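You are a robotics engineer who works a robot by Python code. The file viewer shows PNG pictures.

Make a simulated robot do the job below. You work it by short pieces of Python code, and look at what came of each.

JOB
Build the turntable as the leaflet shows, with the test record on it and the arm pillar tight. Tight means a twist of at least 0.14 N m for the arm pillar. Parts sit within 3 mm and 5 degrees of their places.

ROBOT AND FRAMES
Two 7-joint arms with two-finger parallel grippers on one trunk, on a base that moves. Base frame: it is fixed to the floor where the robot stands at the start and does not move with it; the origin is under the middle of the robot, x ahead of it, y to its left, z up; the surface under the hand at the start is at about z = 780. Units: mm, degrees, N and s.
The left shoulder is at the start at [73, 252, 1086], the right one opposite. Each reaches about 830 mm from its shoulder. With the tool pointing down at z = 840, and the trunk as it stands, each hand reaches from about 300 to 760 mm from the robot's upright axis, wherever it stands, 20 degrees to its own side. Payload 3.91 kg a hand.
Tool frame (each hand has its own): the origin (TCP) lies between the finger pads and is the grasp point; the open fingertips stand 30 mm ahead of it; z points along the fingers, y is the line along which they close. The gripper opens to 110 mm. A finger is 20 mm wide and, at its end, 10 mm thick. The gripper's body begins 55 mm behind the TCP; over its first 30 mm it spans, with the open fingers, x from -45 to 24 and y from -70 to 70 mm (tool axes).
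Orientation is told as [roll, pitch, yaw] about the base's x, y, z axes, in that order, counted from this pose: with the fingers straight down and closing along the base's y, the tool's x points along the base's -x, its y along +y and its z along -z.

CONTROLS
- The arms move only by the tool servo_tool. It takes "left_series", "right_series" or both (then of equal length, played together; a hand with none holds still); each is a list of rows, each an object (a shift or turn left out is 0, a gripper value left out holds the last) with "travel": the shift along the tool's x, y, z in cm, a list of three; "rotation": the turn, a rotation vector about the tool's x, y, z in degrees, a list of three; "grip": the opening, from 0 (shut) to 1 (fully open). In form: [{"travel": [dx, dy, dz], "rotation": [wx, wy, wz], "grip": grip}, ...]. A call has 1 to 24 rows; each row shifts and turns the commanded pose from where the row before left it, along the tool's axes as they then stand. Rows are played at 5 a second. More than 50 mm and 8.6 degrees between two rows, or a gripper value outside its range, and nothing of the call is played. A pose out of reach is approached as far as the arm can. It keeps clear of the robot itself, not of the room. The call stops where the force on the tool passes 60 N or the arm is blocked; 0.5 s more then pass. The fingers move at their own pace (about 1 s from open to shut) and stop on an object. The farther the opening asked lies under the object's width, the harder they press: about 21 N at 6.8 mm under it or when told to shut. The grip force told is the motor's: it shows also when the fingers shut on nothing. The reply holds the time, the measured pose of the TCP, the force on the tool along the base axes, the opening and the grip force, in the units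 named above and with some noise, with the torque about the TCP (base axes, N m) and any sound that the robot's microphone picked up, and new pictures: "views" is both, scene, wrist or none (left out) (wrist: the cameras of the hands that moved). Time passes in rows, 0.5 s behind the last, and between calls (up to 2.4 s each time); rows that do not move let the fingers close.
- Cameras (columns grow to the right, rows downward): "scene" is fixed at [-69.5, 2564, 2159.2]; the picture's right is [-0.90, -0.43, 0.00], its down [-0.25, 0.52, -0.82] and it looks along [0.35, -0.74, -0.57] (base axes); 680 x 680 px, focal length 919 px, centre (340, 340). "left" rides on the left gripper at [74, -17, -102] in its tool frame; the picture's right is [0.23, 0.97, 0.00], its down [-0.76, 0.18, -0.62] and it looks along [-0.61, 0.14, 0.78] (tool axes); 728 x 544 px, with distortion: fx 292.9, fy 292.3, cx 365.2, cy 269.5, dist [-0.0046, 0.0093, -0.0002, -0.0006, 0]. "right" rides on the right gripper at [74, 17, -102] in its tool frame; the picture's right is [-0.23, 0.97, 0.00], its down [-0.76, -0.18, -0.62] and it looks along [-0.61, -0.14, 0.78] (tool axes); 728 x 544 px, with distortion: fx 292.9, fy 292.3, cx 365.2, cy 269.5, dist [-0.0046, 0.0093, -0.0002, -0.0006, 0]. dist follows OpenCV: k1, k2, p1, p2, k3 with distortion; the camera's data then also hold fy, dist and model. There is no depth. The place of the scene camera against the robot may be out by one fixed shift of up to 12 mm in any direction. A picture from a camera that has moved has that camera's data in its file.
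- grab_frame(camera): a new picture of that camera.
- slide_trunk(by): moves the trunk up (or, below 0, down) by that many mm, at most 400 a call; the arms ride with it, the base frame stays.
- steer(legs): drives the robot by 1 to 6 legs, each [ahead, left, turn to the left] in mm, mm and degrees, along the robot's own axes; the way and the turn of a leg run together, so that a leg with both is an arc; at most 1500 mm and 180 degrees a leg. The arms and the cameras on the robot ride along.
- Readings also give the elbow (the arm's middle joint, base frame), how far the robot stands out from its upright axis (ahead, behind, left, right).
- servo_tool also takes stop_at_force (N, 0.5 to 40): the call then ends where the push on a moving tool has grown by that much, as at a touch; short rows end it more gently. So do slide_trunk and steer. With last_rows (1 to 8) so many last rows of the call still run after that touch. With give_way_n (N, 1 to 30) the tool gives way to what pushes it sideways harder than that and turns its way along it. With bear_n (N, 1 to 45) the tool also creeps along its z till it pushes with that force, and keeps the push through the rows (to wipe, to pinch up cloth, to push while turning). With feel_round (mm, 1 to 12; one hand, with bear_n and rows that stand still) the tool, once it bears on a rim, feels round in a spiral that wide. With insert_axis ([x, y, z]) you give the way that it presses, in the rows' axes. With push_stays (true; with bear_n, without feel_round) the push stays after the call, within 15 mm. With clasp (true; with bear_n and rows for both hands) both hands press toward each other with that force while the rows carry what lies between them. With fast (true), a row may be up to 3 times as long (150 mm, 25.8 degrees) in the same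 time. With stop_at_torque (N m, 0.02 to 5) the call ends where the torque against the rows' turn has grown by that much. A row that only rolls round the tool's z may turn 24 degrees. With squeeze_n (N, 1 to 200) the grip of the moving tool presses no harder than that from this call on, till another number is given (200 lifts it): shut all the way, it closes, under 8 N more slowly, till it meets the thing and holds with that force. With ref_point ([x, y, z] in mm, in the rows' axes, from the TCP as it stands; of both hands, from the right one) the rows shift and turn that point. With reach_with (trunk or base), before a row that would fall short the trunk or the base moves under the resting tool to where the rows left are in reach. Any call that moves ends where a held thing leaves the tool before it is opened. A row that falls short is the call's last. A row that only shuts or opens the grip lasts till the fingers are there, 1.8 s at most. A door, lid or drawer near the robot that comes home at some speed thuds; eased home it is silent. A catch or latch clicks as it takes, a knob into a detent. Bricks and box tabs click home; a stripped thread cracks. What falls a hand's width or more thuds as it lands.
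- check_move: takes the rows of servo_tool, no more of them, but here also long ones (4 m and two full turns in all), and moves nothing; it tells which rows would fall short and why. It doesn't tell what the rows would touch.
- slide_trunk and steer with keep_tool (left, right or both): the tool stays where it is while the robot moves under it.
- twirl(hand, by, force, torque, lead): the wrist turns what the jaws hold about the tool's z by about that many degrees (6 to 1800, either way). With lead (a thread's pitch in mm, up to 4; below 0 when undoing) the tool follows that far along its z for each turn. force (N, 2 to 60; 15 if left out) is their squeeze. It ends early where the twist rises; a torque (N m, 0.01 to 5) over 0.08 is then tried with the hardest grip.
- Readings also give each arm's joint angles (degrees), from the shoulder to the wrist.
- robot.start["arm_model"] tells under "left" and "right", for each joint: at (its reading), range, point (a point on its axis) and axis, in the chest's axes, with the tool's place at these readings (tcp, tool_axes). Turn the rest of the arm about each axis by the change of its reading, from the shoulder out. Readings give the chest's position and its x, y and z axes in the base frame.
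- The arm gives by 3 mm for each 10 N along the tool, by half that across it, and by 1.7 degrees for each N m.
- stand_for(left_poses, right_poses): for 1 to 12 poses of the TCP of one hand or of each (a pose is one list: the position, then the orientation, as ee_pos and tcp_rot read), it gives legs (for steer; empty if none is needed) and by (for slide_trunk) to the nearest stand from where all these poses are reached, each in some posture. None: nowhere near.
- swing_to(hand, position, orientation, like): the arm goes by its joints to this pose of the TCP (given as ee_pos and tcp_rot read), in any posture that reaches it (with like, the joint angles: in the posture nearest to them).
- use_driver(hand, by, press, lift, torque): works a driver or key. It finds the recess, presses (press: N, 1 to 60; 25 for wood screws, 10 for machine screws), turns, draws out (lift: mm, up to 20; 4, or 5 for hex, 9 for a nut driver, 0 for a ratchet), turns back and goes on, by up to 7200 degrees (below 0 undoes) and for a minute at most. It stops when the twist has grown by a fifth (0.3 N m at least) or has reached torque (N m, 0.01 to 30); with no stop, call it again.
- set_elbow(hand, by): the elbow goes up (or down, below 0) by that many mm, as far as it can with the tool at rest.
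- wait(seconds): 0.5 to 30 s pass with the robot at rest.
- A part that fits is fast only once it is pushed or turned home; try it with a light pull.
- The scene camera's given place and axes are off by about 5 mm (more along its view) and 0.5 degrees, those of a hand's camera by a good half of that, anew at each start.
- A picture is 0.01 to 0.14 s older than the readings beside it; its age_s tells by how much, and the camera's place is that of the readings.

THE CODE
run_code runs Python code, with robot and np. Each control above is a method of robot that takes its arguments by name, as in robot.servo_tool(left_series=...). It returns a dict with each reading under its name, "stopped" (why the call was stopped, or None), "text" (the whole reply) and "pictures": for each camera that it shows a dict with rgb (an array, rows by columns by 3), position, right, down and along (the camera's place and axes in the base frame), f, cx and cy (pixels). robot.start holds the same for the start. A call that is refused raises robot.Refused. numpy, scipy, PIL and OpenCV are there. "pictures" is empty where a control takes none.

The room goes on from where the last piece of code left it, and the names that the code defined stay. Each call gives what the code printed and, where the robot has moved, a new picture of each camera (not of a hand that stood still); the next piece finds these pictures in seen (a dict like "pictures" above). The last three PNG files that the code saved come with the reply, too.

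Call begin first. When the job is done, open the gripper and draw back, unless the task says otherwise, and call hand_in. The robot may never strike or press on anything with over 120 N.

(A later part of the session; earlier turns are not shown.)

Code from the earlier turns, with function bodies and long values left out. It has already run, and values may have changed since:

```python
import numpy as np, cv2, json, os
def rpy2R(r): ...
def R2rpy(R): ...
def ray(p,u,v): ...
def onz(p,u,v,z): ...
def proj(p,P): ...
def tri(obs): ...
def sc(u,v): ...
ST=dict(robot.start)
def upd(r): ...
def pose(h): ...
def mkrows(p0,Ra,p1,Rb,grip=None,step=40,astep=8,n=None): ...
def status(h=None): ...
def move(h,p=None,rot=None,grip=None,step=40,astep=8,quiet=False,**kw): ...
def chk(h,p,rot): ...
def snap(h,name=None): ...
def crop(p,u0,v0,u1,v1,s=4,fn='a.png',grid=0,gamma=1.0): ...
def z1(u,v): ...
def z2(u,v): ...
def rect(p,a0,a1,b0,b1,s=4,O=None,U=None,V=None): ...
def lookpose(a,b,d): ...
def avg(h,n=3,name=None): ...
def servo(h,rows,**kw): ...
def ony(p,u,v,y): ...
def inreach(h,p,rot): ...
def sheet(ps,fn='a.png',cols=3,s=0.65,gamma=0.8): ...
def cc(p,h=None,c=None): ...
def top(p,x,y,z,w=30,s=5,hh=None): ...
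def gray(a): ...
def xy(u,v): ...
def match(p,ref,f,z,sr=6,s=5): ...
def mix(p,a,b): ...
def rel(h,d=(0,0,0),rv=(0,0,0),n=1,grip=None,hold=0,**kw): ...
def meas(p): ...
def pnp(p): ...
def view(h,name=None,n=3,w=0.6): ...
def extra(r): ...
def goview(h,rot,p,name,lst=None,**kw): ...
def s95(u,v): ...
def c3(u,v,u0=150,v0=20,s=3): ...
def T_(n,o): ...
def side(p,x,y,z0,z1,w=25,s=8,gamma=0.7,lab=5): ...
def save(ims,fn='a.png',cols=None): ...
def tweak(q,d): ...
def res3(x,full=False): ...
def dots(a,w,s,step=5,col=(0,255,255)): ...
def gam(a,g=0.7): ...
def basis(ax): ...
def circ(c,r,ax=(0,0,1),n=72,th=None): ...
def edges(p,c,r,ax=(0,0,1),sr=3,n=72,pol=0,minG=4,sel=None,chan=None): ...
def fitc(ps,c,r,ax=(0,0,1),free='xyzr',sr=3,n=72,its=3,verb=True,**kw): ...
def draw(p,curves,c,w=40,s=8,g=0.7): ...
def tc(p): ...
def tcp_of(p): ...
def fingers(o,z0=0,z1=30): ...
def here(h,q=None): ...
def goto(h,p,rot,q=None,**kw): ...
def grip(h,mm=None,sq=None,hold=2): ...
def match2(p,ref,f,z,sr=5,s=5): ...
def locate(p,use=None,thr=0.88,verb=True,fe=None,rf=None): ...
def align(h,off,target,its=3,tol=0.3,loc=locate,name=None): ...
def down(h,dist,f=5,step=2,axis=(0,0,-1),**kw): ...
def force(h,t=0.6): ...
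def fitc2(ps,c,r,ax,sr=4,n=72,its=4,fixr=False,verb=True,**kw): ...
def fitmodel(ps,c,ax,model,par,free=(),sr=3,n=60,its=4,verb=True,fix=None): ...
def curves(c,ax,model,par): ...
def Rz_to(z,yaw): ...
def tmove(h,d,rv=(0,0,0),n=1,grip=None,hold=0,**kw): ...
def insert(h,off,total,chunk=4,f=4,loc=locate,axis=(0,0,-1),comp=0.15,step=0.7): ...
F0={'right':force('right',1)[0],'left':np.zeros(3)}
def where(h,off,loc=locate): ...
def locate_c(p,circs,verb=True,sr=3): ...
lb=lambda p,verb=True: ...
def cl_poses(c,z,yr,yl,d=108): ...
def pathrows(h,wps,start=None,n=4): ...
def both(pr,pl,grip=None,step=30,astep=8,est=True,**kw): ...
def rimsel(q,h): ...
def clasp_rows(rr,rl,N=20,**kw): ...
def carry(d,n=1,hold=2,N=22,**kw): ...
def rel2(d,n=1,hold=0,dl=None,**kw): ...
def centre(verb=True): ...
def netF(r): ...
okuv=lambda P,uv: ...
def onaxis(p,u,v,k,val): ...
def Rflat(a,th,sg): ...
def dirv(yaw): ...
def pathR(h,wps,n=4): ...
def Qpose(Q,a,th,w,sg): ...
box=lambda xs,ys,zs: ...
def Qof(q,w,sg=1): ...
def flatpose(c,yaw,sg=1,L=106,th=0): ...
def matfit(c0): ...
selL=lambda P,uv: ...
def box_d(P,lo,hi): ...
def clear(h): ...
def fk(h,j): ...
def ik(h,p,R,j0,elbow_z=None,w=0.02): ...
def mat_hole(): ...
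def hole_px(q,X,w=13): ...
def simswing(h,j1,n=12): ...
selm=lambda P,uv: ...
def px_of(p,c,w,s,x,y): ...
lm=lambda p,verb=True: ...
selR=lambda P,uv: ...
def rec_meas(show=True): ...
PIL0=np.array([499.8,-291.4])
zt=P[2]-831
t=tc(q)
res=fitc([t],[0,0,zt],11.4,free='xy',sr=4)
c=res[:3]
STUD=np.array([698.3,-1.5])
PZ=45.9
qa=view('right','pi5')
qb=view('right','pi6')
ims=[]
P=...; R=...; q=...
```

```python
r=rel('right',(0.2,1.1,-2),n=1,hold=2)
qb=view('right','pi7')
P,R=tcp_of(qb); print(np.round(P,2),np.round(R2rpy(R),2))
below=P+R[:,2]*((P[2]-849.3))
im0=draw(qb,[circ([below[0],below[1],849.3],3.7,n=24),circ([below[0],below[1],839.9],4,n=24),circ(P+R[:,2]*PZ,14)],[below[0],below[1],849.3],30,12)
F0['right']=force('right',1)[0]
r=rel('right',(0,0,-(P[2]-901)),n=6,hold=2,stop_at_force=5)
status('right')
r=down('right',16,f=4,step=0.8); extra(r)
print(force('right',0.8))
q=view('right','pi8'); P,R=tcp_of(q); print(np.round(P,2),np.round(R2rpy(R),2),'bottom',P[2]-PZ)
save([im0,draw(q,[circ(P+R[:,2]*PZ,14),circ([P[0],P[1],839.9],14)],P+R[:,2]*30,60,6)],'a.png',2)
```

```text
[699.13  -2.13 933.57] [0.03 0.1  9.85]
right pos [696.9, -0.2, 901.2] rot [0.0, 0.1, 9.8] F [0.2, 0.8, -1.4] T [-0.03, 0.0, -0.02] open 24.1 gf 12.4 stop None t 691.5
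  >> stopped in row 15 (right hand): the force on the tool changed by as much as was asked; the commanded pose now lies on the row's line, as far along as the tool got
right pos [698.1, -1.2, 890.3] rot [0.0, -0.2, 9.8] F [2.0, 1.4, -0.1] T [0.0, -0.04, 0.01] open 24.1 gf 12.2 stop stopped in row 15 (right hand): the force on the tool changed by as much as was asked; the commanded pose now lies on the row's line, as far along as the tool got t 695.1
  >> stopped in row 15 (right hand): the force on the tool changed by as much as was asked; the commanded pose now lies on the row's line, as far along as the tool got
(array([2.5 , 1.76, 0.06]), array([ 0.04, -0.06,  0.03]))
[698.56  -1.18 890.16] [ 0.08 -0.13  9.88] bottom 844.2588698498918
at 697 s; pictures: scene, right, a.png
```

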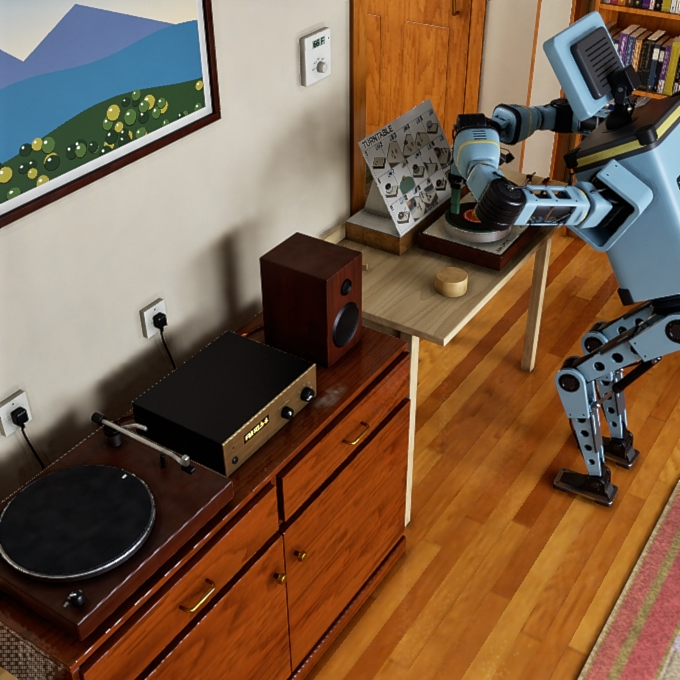

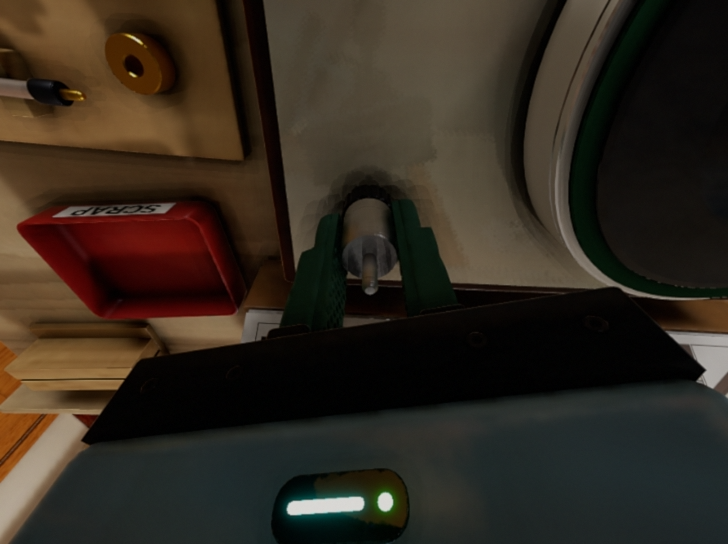

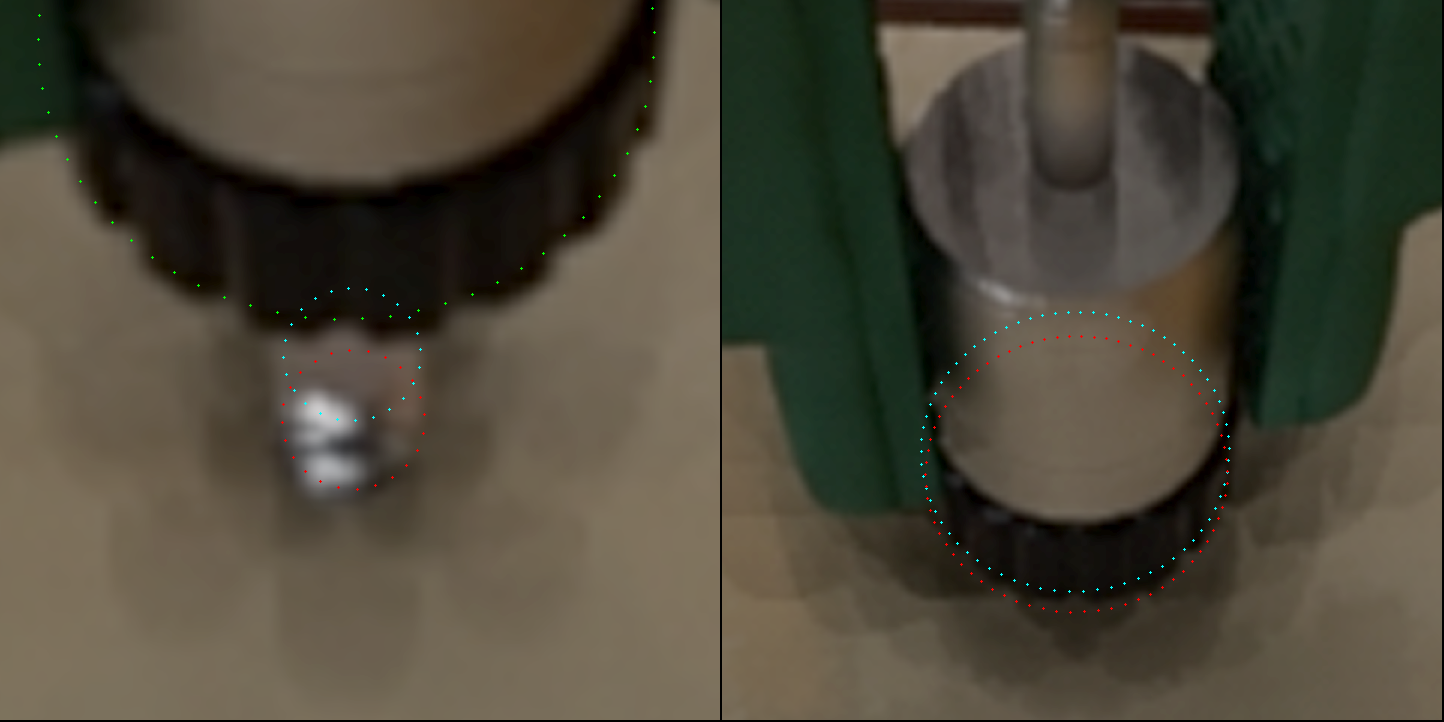

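```python
r=rel('right',(0.4,0.27,0),n=1,hold=3)
print(force('right',0.8))
rows=[{'travel':[0,0,0],'rotation':[0,0,0]}]*4
r=servo('right',rows,bear_n=3); status('right'); extra(r)
q=view('right'); print('z',tcp_of(q)[0][2], force('right',0.8))
rows=[{'travel':[0,0,0],'rotation':[0,0,8]}]*15
r=servo('right',rows,bear_n=3,stop_at_torque=0.12); status('right'); extra(r)
q=view('right','pi9'); P,R=tcp_of(q); print(np.round(P,2),np.round(R2rpy(R),2),'bottom',P[2]-PZ, force('right',1))
save([draw(q,[circ(P+R[:,2]*PZ,14),circ([P[0],P[1],839.9],14)],P+R[:,2]*30,60,6)],'a.png',2)
```

```text
(array([ 2.59,  1.44, -0.03]), array([ 0.01, -0.08,  0.  ]))
right pos [698.1, -1.2, 890.3] rot [0.0, -0.2, 9.8] F [2.8, 1.1, 2.5] T [0.05, -0.08, 0.0] open 24.1 gf 12.7 stop None t 699.2
z 890.1549017172149 (array([2.83, 1.46, 1.86]), array([ 0.  , -0.03,  0.01]))
right pos [697.9, -2.1, 888.7] rot [0.1, -0.1, -110.0] F [0.3, -0.2, 2.3] T [-0.05, 0.03, 0.04] open 24.1 gf 12.2 stop None t 704.0
[698.15  -2.49 889.53] [   0.12   -0.09 -109.96] bottom 843.6300857498445 (array([ 0.13, -0.19,  2.46]), array([ 0.01, -0.01,  0.02]))
at 706 s; pictures: scene, right, a.png
```

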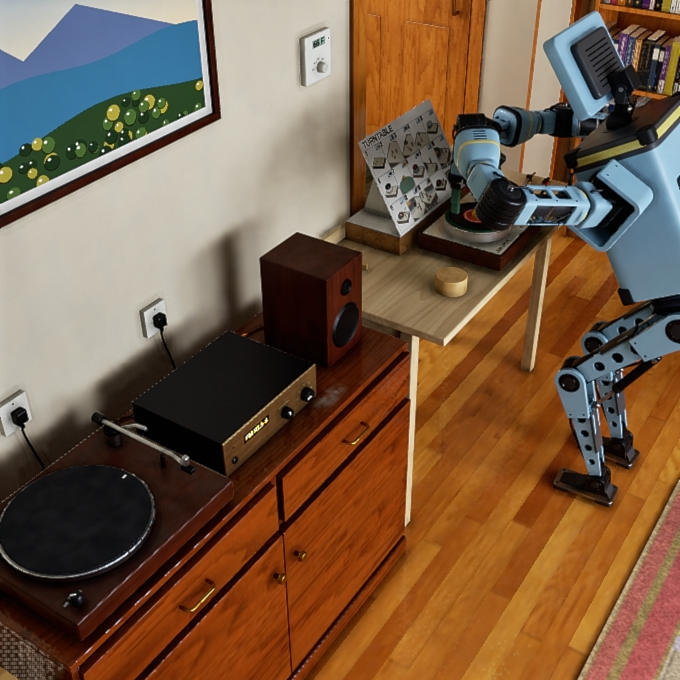

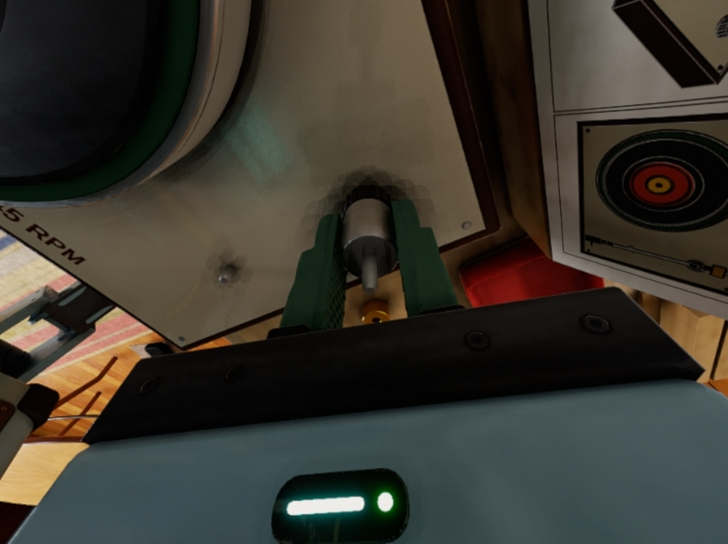

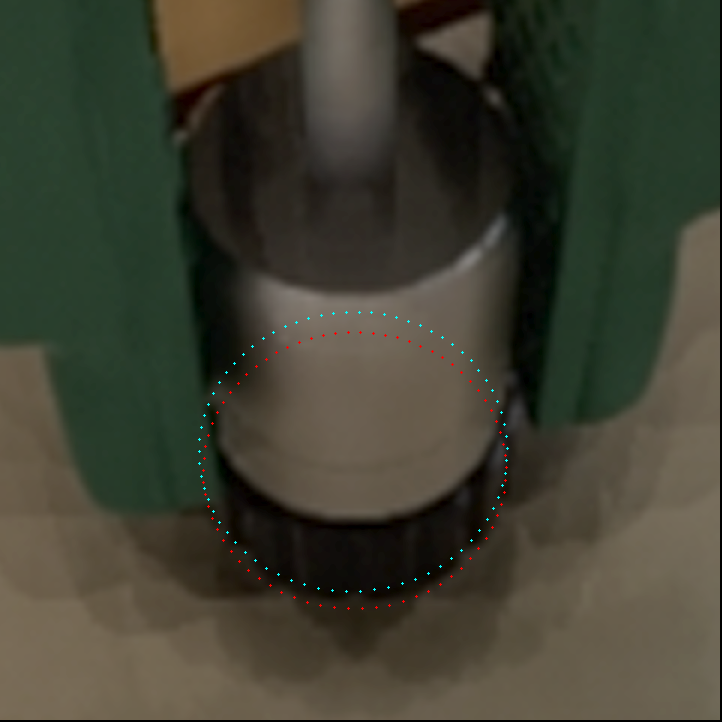

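```python
r=robot.twirl(hand='right',by=360,force=15,torque=0.08,lead=1.25); upd(r); print(r['text'][:1500])
q=view('right','pi10'); t=tc(q); P,R=tcp_of(q); print(np.round(P,2),np.round(R2rpy(R),2))
res=fitc([t],[0,0,zt],11.4,free='yz',sr=4); print('pillar top z',P[2]-res[2], 'bottom',P[2]-res[2]-43)
save([draw(t,[circ(res[:3],11.4),circ([0,0,res[2]+43],14),circ([0,0,P[2]-839.9],14)],[0,0,30],60,6)],'a.png',2)
```

```text
clock: 730.1
left_ee_pos: [622.3, 380.5, 1047.9]
left_tcp_rot: [0.0, 0.2, -7.1]
left_ft_force: [-0.1, 0.7, 0.0]
left_mean force: [0.05, -0.04, -0.15]
left_ft_torque: [0.02, 0.01, -0.02]
left_opening: 109.8
left_gripper_force: 0.2
left_joint angles: [148.5, 64.5, -95.4, 117.7, 110.2, -101.9, 54.6]
left_elbow: [453.5, 628.2, 1164.8]
right_ee_pos: [697.9, -1.6, 889.0]
right_tcp_rot: [0.2, 0.3, -110.1]
right_ft_force: [-0.6, 0.5, 0.1]
right_mean force: [0.17, -0.11, -0.25]
right_ft_torque: [-0.01, -0.03, -0.01]
right_opening: 38.1
right_gripper_force: 0.1
right_joint angles: [111.3, 18.1, -78.8, 86.9, -99.5, 97.4, -9.6]
right_elbow: [522.3, -252.1, 1042.1]
trunk travel left (down, up): [-353.0, 161.0]
robot x, y, heading: [168.6, 116.7, -7.1]
stands out: [601.0, 305.0, 609.0, 397.0]
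chest position: [223.4, 113.2, 1099.1]
chest axes: [[0.855, -0.1046, -0.5079], [0.1215, 0.9926, 0.0], [0.5042, -0.0617, 0.8614]]
fingers rolled: 360.0
strokes: 4
[698.07  -0.99 889.36] [   0.21    0.31 -110.13]
circle [ 0.   -0.    1.21 11.4 ] n 48 med 0.24
pillar top z 888.1484723996283 bottom 845.1484723996283
at 731 s; pictures: scene, right, a.png
```

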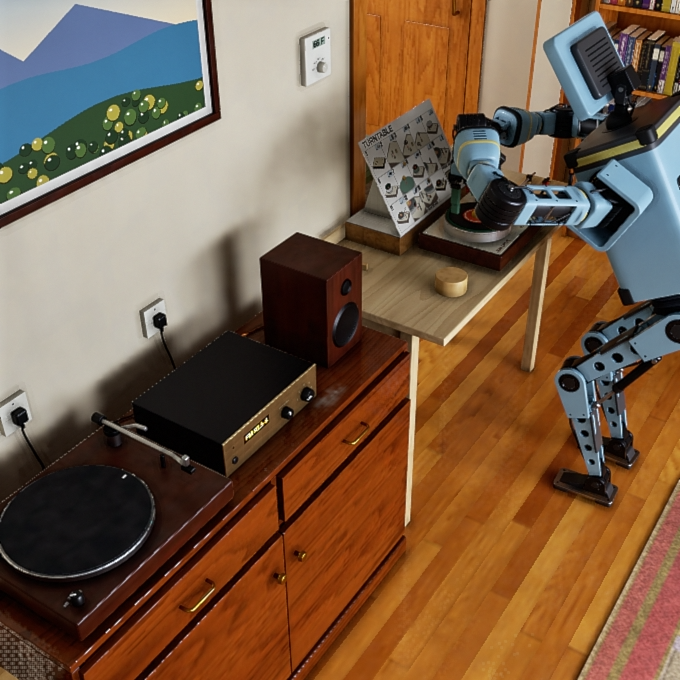

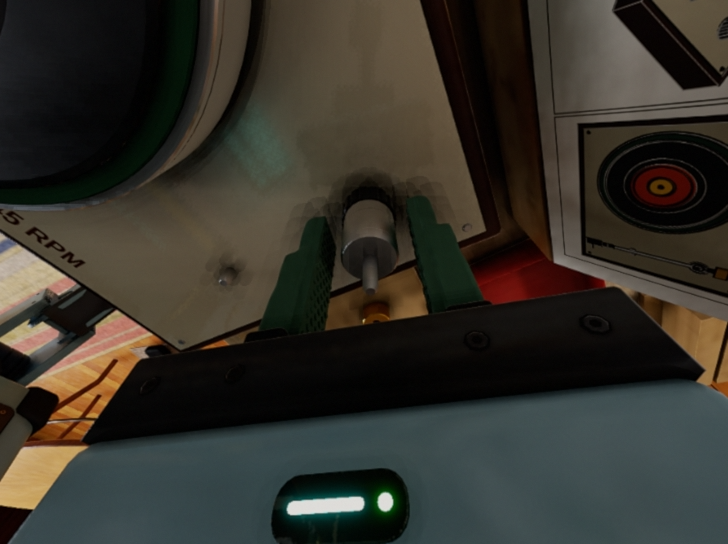

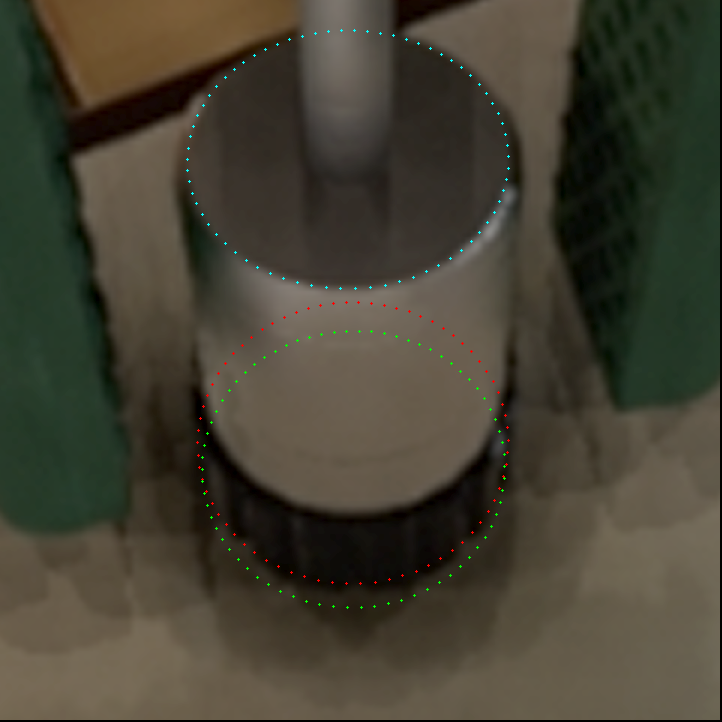

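```python
grip('right',0,15)
f0=force('right',0.8); print(f0)
q0=view('right')
r=down('right',3,f=4,step=0.3,axis=(0,0,1)); 
print(force('right',0.8))
q1=view('right'); print(tcp_of(q0)[0],tcp_of(q1)[0])
```

```text
right pos [697.9, -1.6, 889.1] rot [0.2, 0.3, -110.1] F [0.7, -0.2, 0.4] T [0.05, 0.02, 0.0] open 24.3 gf 13.7 stop None t 732.1
(array([ 0.26,  0.13, -0.05]), array([0.02, 0.02, 0.02]))
  >> stopped in row 10 (right hand): the force on the tool changed by as much as was asked; the commanded pose now lies on the row's line, as far along as the tool got
right pos [697.9, -1.6, 889.1] rot [0.1, 0.3, -110.1] F [-0.4, 0.3, -0.3] T [0.03, 0.07, -0.03] open 24.3 gf 14.3 stop stopped in row 10 (right hand): the force on the tool changed by as much as was asked; the commanded pose now lies on the row's line, as far along as the tool got t 736.1
(array([-0.35, -0.1 , -0.23]), array([ 0.05,  0.01, -0.01]))
[698.07  -0.97 889.27] [698.06  -1.01 889.32]
at 738 s; pictures: scene, right
```

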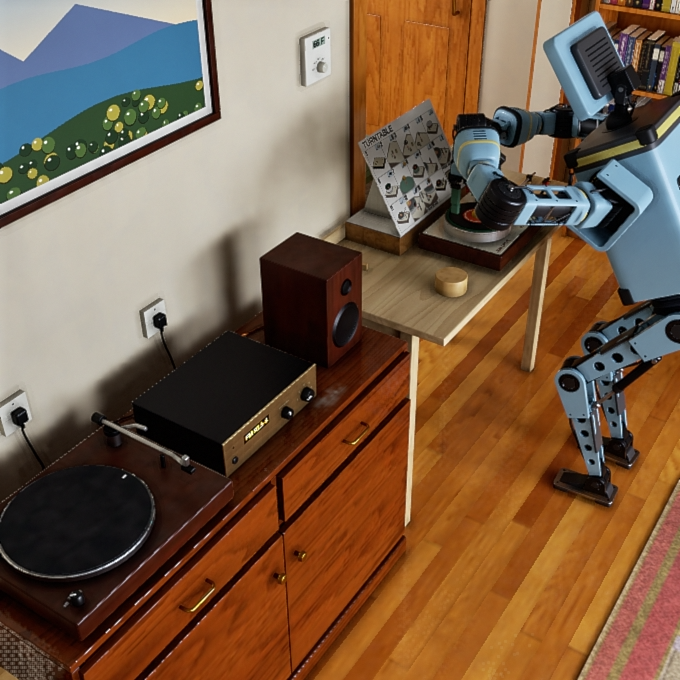

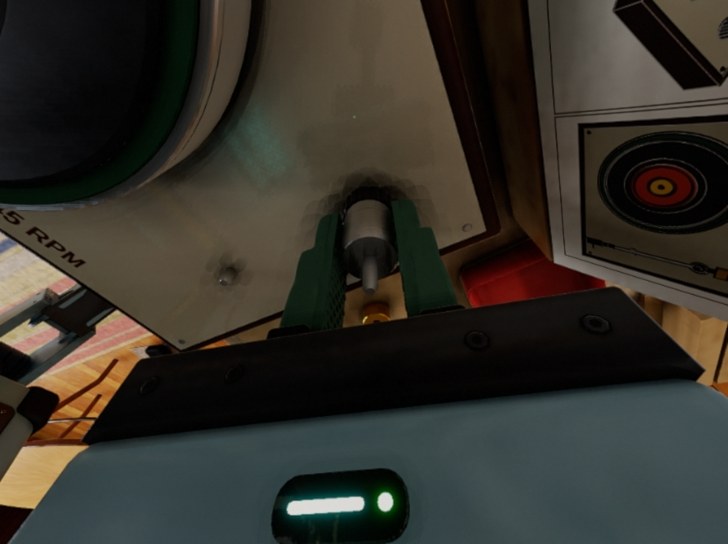

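```python
def short(r): print('\n'.join(l for l in r['text'].split('\n') if not l.startswith(('left_','chest','trunk','stands','robot x','right_joint','right_elbow'))))
r=robot.twirl(hand='right',by=1080,force=15,torque=0.08,lead=1.0); upd(r); short(r)
q=view('right','pi11'); t=tc(q); P,R=tcp_of(q); print(np.round(P,2),np.round(R2rpy(R),2))
res=fitc([t],[-0.5,0,zt],11.4,free='yz',sr=4); print('pillar top z',P[2]-res[2], 'bottom',P[2]-res[2]-43)
save([draw(t,[circ(res[:3],11.4),circ([0,0,res[2]+43],14),circ([0,0,P[2]-839.9],14)],[0,0,30],60,6)],'a.png',2)
```

```text
clock: 798.0
right_ee_pos: [698.2, -2.3, 885.0]
right_tcp_rot: [0.2, 0.9, -98.6]
right_ft_force: [-0.3, -1.1, 0.3]
right_mean force: [-0.02, 0.24, -0.25]
right_ft_torque: [0.02, -0.02, 0.0]
right_opening: 38.1
right_gripper_force: 0.1
fingers rolled: 933.0
strokes: 8
stopped: the twist at the wrist rose to the torque asked for
[698.63  -2.09 884.7 ] [  0.22   0.85 -98.62]
circle [-0.5  -0.    1.27 11.4 ] n 54 med 0.48
pillar top z 883.4347861694051 bottom 840.4347861694051
at 799 s; pictures: scene, right, a.png
```

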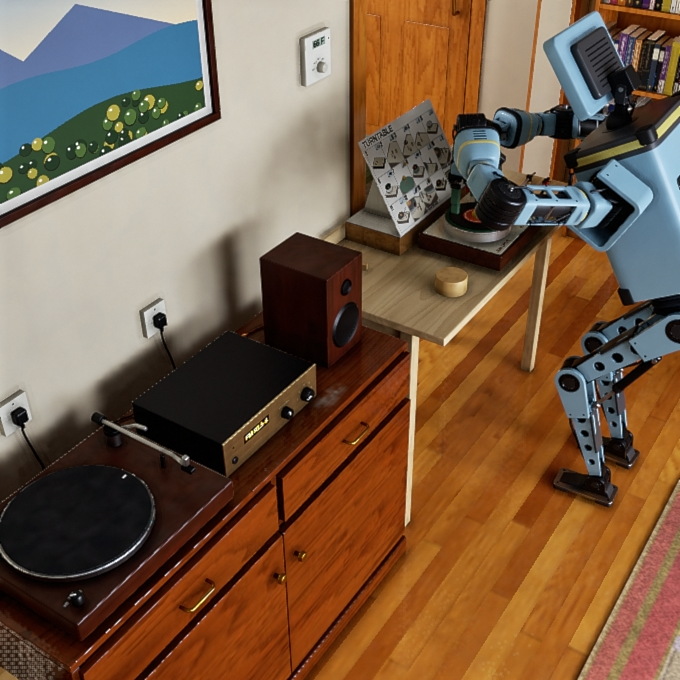

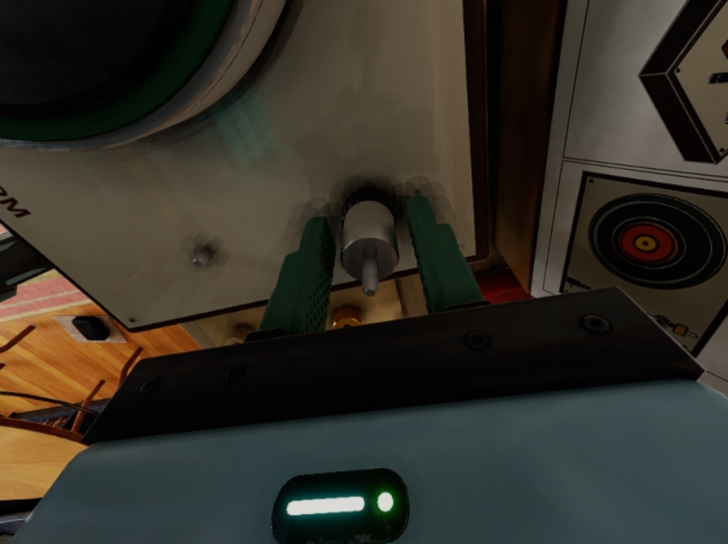

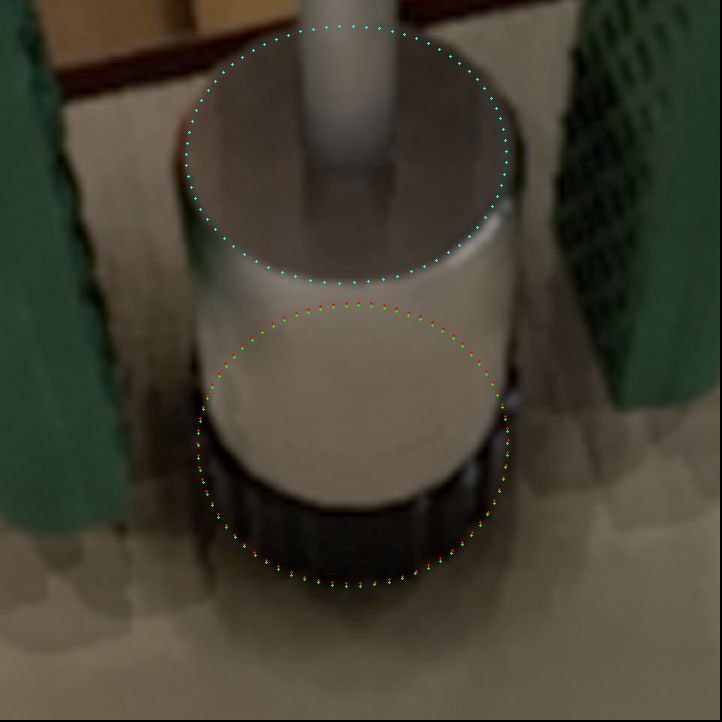

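```python
def torq(h,n=8):
    T=[];F=[]
    for i in range(n):
        r=robot.wait(seconds=0.5); upd(r); T.append(r[h+'_ft_torque']); F.append(r[h+'_mean force'])
        if r.get('heard'): print('HEARD',r['heard'])
    return np.round(np.mean(F,0),2),np.round(np.mean(T,0),3),np.round(np.std(T,0)/np.sqrt(n),3)
Rr=rpy2R([0,0,-98.6]); P,R=tcp_of(q)
from scipy.spatial.transform import Rotation as Rot
rv=np.degrees(Rot.from_matrix(Rr@R.T).as_rotvec()); print(rv)
r=rel('right',(0,0,0),rv=tuple(rv),n=1,hold=2,ref_point=[0.,0.,15.])
Tb=torq('right',10); print('open baseline',Tb)
grip('right',0,200)
print('shut',torq('right',6))
qs=[view('right')]
tot=0
for i in range(8):
    r=servo('right',[{'travel':[0,0,0],'rotation':[0,0,1.0]}]*2+[{'travel':[0,0,0],'rotation':[0,0,0]}],stop_at_torque=0.2); extra(r); tot+=2
    F,T,e=torq('right',5); print(tot,ST['right_tcp_rot'],F,T,e)
    if T[2]-Tb[1][2]>0.17: break
qs.append(view('right'))
save([draw(tc(x),[],[0,0,35],40,8,g=0.5) for x in qs],'a.png',2)
```

```text
[-0.8   0.35  0.02]
open baseline (array([-0.09,  0.03,  0.04]), array([-0.  , -0.  ,  0.01]), array([0.01, 0.01, 0.01]))
right pos [698.3, -2.0, 885.0] rot [0.1, 0.2, -98.6] F [0.5, 0.2, 0.8] T [0.04, -0.01, 0.0] open 24.1 gf 20.9 stop None t 805.6
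shut (array([-0.2 ,  0.06,  0.1 ]), array([-0.01, -0.  , -0.01]), array([0.01, 0.01, 0.01]))
  >> stopped in row 3 (right hand): the torque grew by the amount asked; the commanded pose is now the measured one
  >> stopped in row 3 (right hand): the torque grew by the amount asked; the commanded pose is now the measured one
2 [0.1, 0.1, -99.5] [0.47 0.17 0.25] [-0.    0.01 -0.02] [0.01 0.01 0.  ]
  >> stopped in row 3 (right hand): the torque grew by the amount asked; the commanded pose is now the measured one
  >> stopped in row 3 (right hand): the torque grew by the amount asked; the commanded pose is now the measured one
4 [0.1, 0.3, -100.2] [-0.13 -0.08 -0.01] [ 0.01 -0.   -0.16] [0.01 0.01 0.01]
  >> stopped in row 3 (right hand): the torque grew by the amount asked; the commanded pose is now the measured one
  >> stopped in row 3 (right hand): the torque grew by the amount asked; the commanded pose is now the measured one
6 [0.0, 0.2, -101.0] [-0.2  -0.12 -0.01] [ 0.02  0.   -0.12] [0.01 0.   0.01]
  >> stopped in row 3 (right hand): the torque grew by the amount asked; the commanded pose is now the measured one
  >> stopped in row 3 (right hand): the torque grew by the amount asked; the commanded pose is now the measured one
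8 [0.1, 0.3, -101.7] [-0.02  0.23 -0.06] [ 0.01  0.01 -0.12] [0.02 0.01 0.01]
  >> stopped in row 3 (right hand): the torque grew by the amount asked; the commanded pose is now the measured one
  >> stopped in row 3 (right hand): the torque grew by the amount asked; the commanded pose is now the measured one
10 [0.0, 0.2, -102.4] [0.1  0.15 0.14] [ 0.01  0.   -0.11] [0.01 0.01 0.01]
  >> stopped in row 3 (right hand): the torque grew by the amount asked; the commanded pose is now the measured one
  >> stopped in row 3 (right hand): the torque grew by the amount asked; the commanded pose is now the measured one
12 [0.0, 0.2, -102.9] [-0.18  0.11  0.11] [-0.    0.01 -0.11] [0.01 0.01 0.01]
  >> stopped in row 3 (right hand): the torque grew by the amount asked; the commanded pose is now the measured one
  >> stopped in row 3 (right hand): the torque grew by the amount asked; the commanded pose is now the measured one
14 [0.0, 0.2, -103.6] [-0.04  0.11 -0.02] [ 0.01 -0.01 -0.1 ] [0.01 0.01 0.  ]
  >> stopped in row 3 (right hand): the torque grew by the amount asked; the commanded pose is now the measured one
  >> stopped in row 3 (right hand): the torque grew by the amount asked; the commanded pose is now the measured one
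16 [-0.1, 0.2, -104.3] [-0.13  0.33 -0.04] [-0.01  0.01 -0.12] [0.01 0.01 0.  ]
at 838 s; pictures: scene, right, a.png
```

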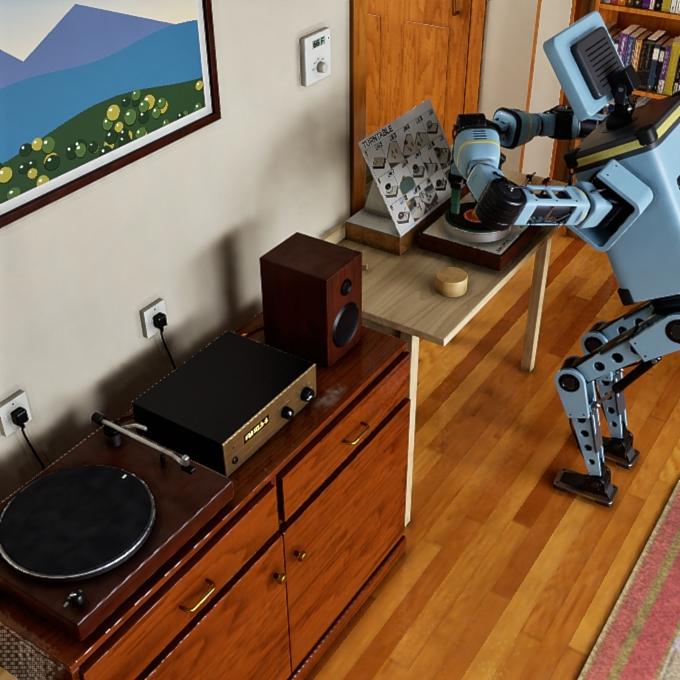

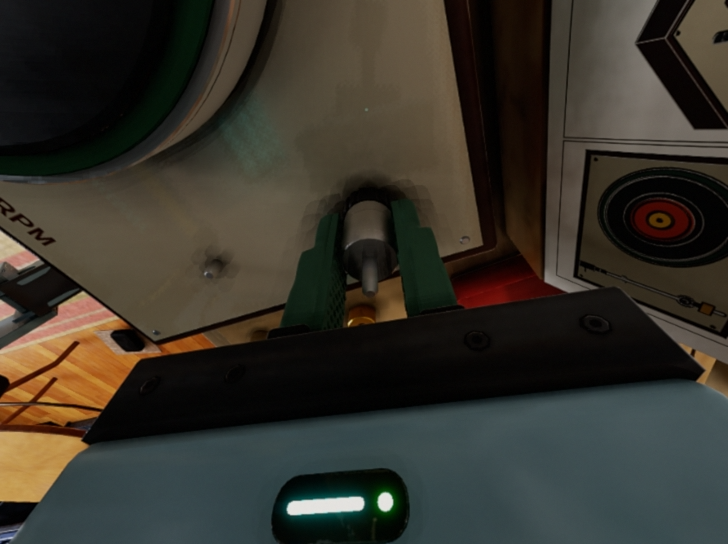

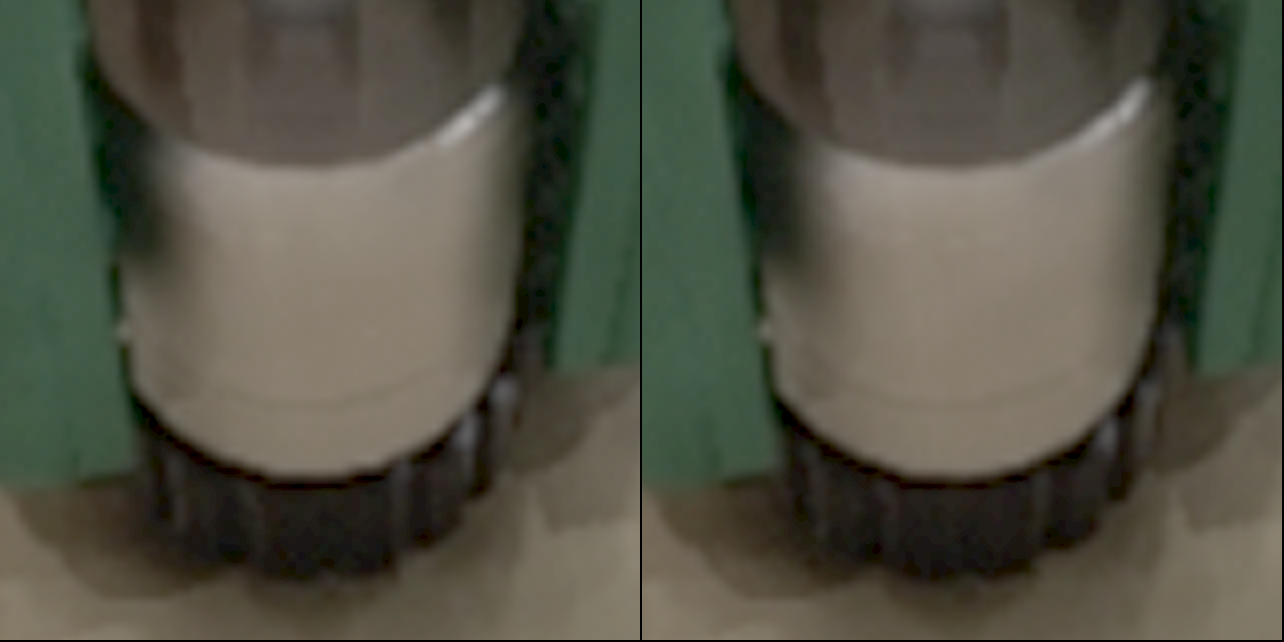

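```python
tot=0
for i in range(14):
    st=0.5 if i<2 else 1.0
    r=servo('right',[{'travel':[0,0,0],'rotation':[0,0,st/2]}]*2); extra(r); tot+=st
    t0=r['right_ft_torque'][2]
    F,T,e=torq('right',4); print(tot,ST['right_tcp_rot'],t0,F,T,e)
    if abs(T[2])>0.19: break
qs.append(view('right'))
save([draw(tc(x),[],[0,0,35],40,8,g=0.5) for x in qs[-2:]],'a.png',2)
```

```text
0.5 [-0.1, 0.2, -104.3] 0.0 [-0.06  0.07  0.1 ] [ 0.   -0.01 -0.03] [0.01 0.01 0.01]
1.0 [-0.1, 0.2, -104.5] 0.16 [ 0.38 -0.1  -0.1 ] [ 0.01 -0.02  0.2 ] [0.01 0.01 0.  ]
at 843 s; pictures: scene, a.png
```

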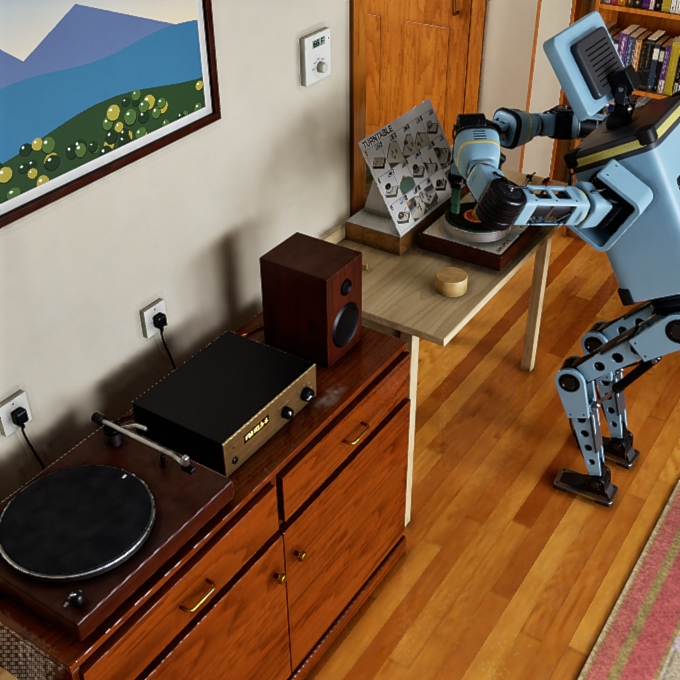

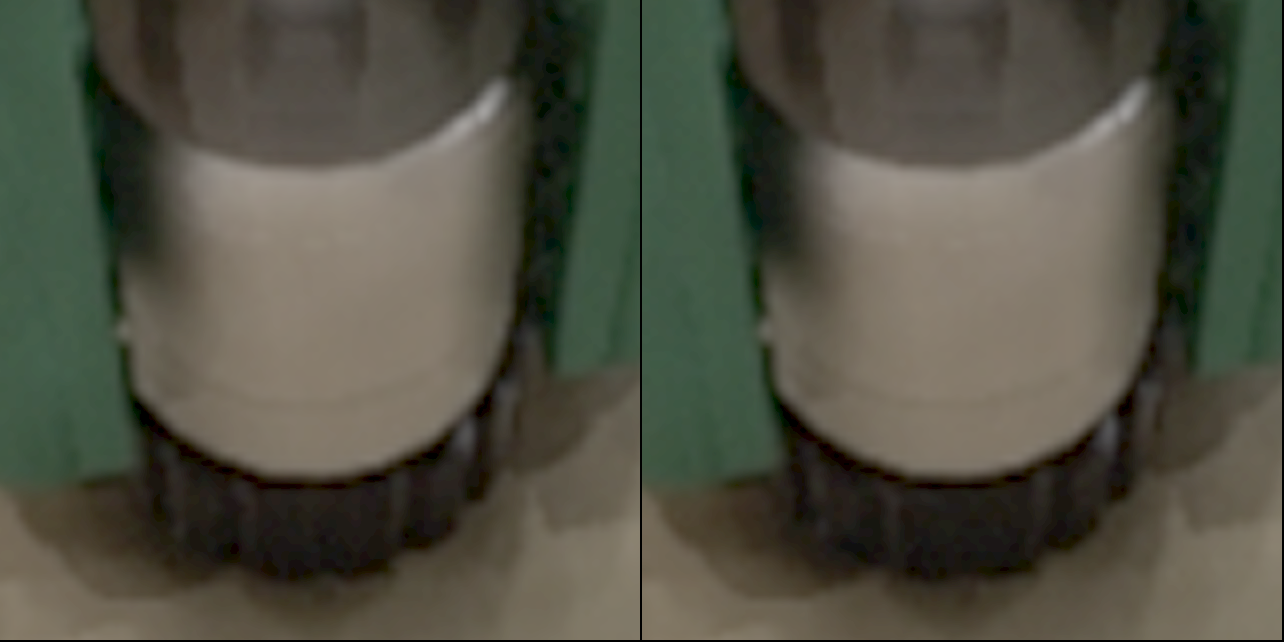

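```python
print(torq('right',10))
r=servo('right',[{'travel':[0,0,0],'rotation':[0,0,0.125]}]*2); extra(r)
print(torq('right',10), ST['right_tcp_rot'])
```

```text
(array([ 0.04, -0.08,  0.03]), array([0.02, 0.01, 0.17]), array([0.01, 0.01, 0.01]))
(array([-0.  ,  0.02,  0.  ]), array([ 0.02, -0.01,  0.18]), array([0.01, 0.01, 0.01])) [-0.1, 0.3, -104.9]
at 854 s; pictures: scene
```

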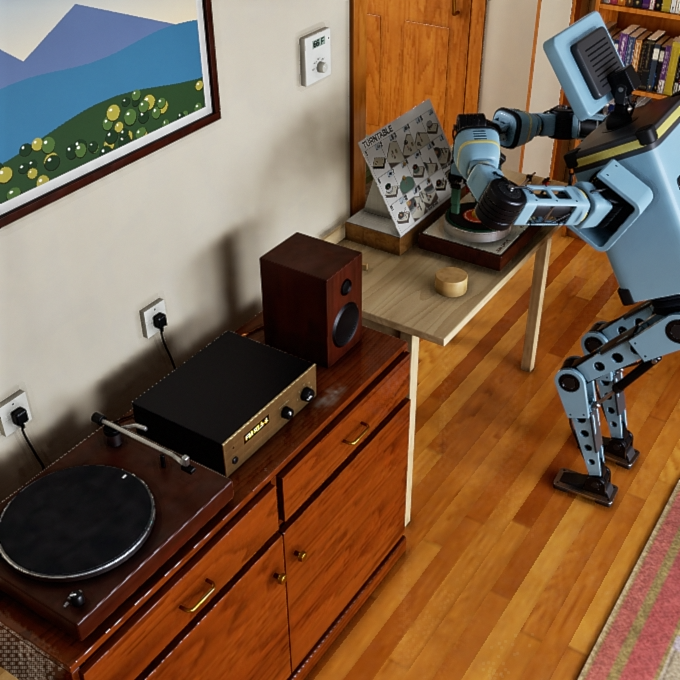

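```python
tot=0
for i in range(10):
    r=servo('right',[{'travel':[0,0,0],'rotation':[0,0,0.5]}]*2); extra(r); tot+=1
    F,T,e=torq('right',7); print(tot,ST['right_tcp_rot'],F,T,e)
    if T[2]>0.225: break
qs.append(view('right'))
save([draw(tc(x),[],[0,0,35],40,8,g=0.5) for x in qs[-2:]],'a.png',2)
```

```text
1 [0.0, 0.3, -106.1] [-1.17  2.44 -0.11] [ 0.02 -0.01  0.2 ] [0.01 0.01 0.01]
2 [-0.2, 0.4, -106.8] [-0.1   0.22  0.09] [ 0.   -0.    0.22] [0.01 0.01 0.  ]
3 [-0.1, 0.4, -107.9] [ 0.11 -0.08 -0.01] [ 0.03 -0.01  0.18] [0.01 0.01 0.01]
4 [-0.1, 0.4, -109.0] [ 0.23  0.02 -0.07] [ 0.  -0.   0.2] [0.   0.01 0.01]
5 [-0.1, 0.5, -109.7] [ 0.06 -0.21  0.08] [-0.01 -0.    0.19] [0.01 0.01 0.01]
6 [-0.1, 0.5, -110.7] [ 0.16  0.32 -0.06] [ 0.01 -0.03  0.24] [0.01 0.01 0.01]
at 879 s; pictures: scene, right, a.png
```

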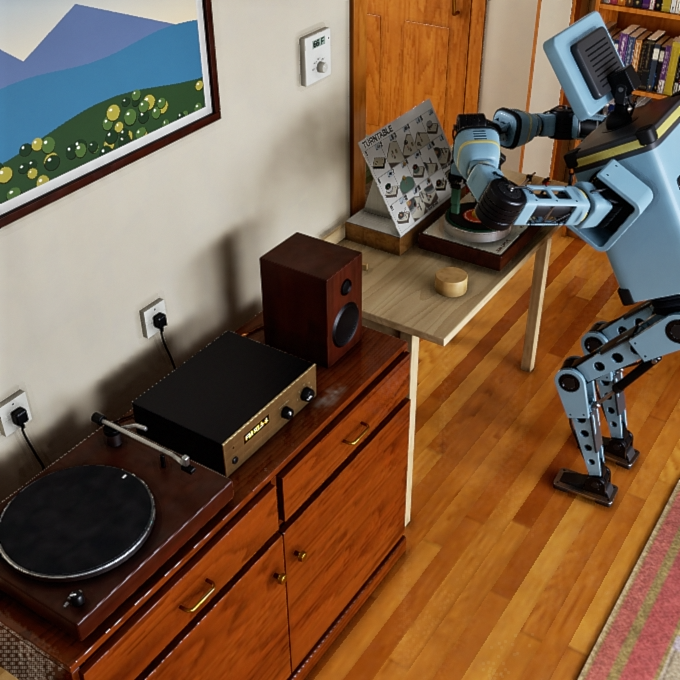

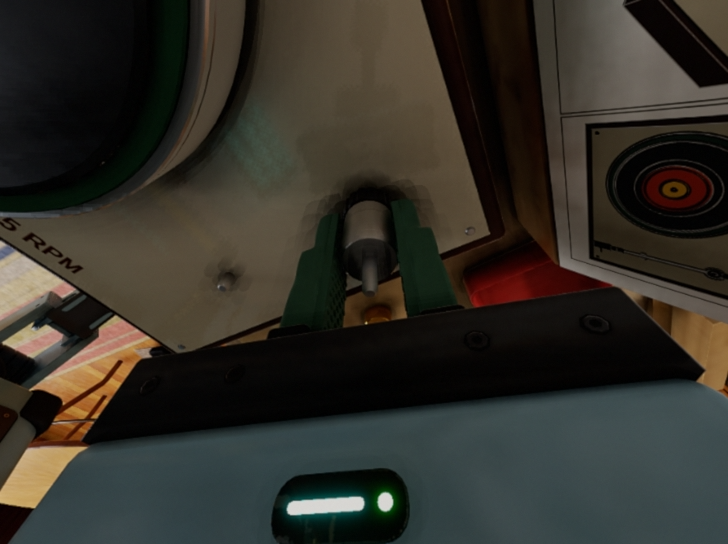

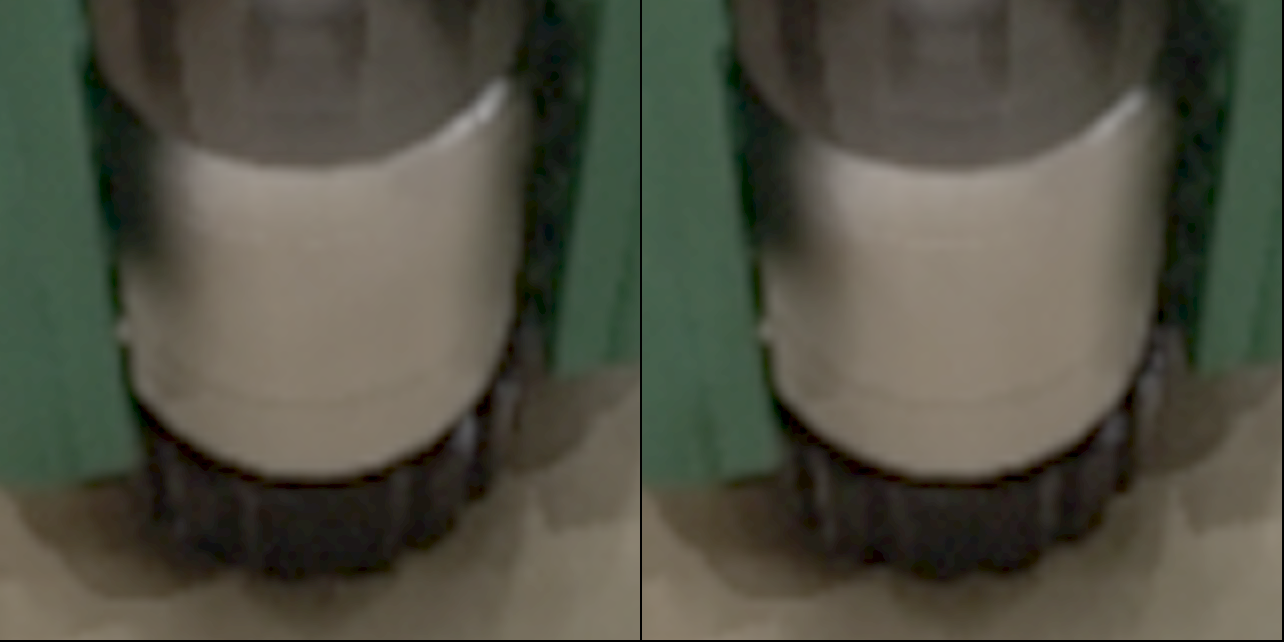

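```python
print(torq('right',12))
grip('right',45)
r=rel('right',(0,0,70),n=5)
q=view('right','pi12')
move('right',[560,-220,960],[0,0,-100])
AV=[]
goview('right',[0,0,-100],[487,-318,915],'ar0',AV)
goview('right',[0,0,-100],[476,-385,905],'ar1',AV)
goview('right',[0,0,-10],[530,-340,905],'ar2',AV)
goview('right',[0,0,-10],[470,-333,905],'ar3',AV)
c=[484.8,-333]
save([draw(q,[circ([c[0],c[1],788],7,n=24),circ([c[0],c[1],835],7,n=24)],[c[0],c[1],828],45,6,g=0.45) for q in AV],'a.png',2)
save([gam(np.array(top(q,c[0],c[1],849,w=20,s=12)),0.5) for q in AV],'b.png',4)
```

```text
(array([ 0.19,  0.22, -0.  ]), array([-0.04, -0.03,  0.13]), array([0.01, 0.01, 0.01]))
right pos [698.2, -2.2, 885.0] rot [-0.1, 0.4, -111.4] F [0.0, 0.1, 0.4] T [-0.05, -0.04, 0.01] open 45.1 gf 0.1 stop None t 886.0
right pos [561.7, -219.5, 961.0] rot [-0.1, -0.1, -100.0] F [0.6, 0.8, -0.3] T [-0.02, -0.01, 0.02] open 45.1 gf 0.1 stop None t 889.9
right pos [482.9, -318.9, 914.8] rot [-0.2, -0.1, -100.1] F [0.4, 0.0, -0.1] T [0.02, 0.0, 0.01] open 45.1 gf 0.0 stop None t 891.1
[218.7, -474.3, 1086.3]
right pos [477.7, -384.5, 905.8] rot [0.4, -0.1, -99.5] F [0.1, -0.2, -0.5] T [0.01, 0.02, 0.01] open 45.1 gf 0.1 stop None t 892.5
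[178.9, -473.3, 1088.9]
right pos [531.0, -340.2, 904.6] rot [0.2, 0.1, -10.2] F [-0.1, 0.1, -0.1] T [0.02, -0.03, 0.01] open 45.1 gf 0.0 stop None t 895.9
[251.5, -468.8, 1079.3]
right pos [471.6, -334.2, 905.4] rot [0.2, -0.1, -9.9] F [0.0, 0.1, 0.2] T [0.01, 0.01, -0.01] open 45.1 gf 0.1 stop None t 897.3
[196.1, -470.1, 1087.3]
at 898 s; pictures: scene, right, a.png, b.png
```

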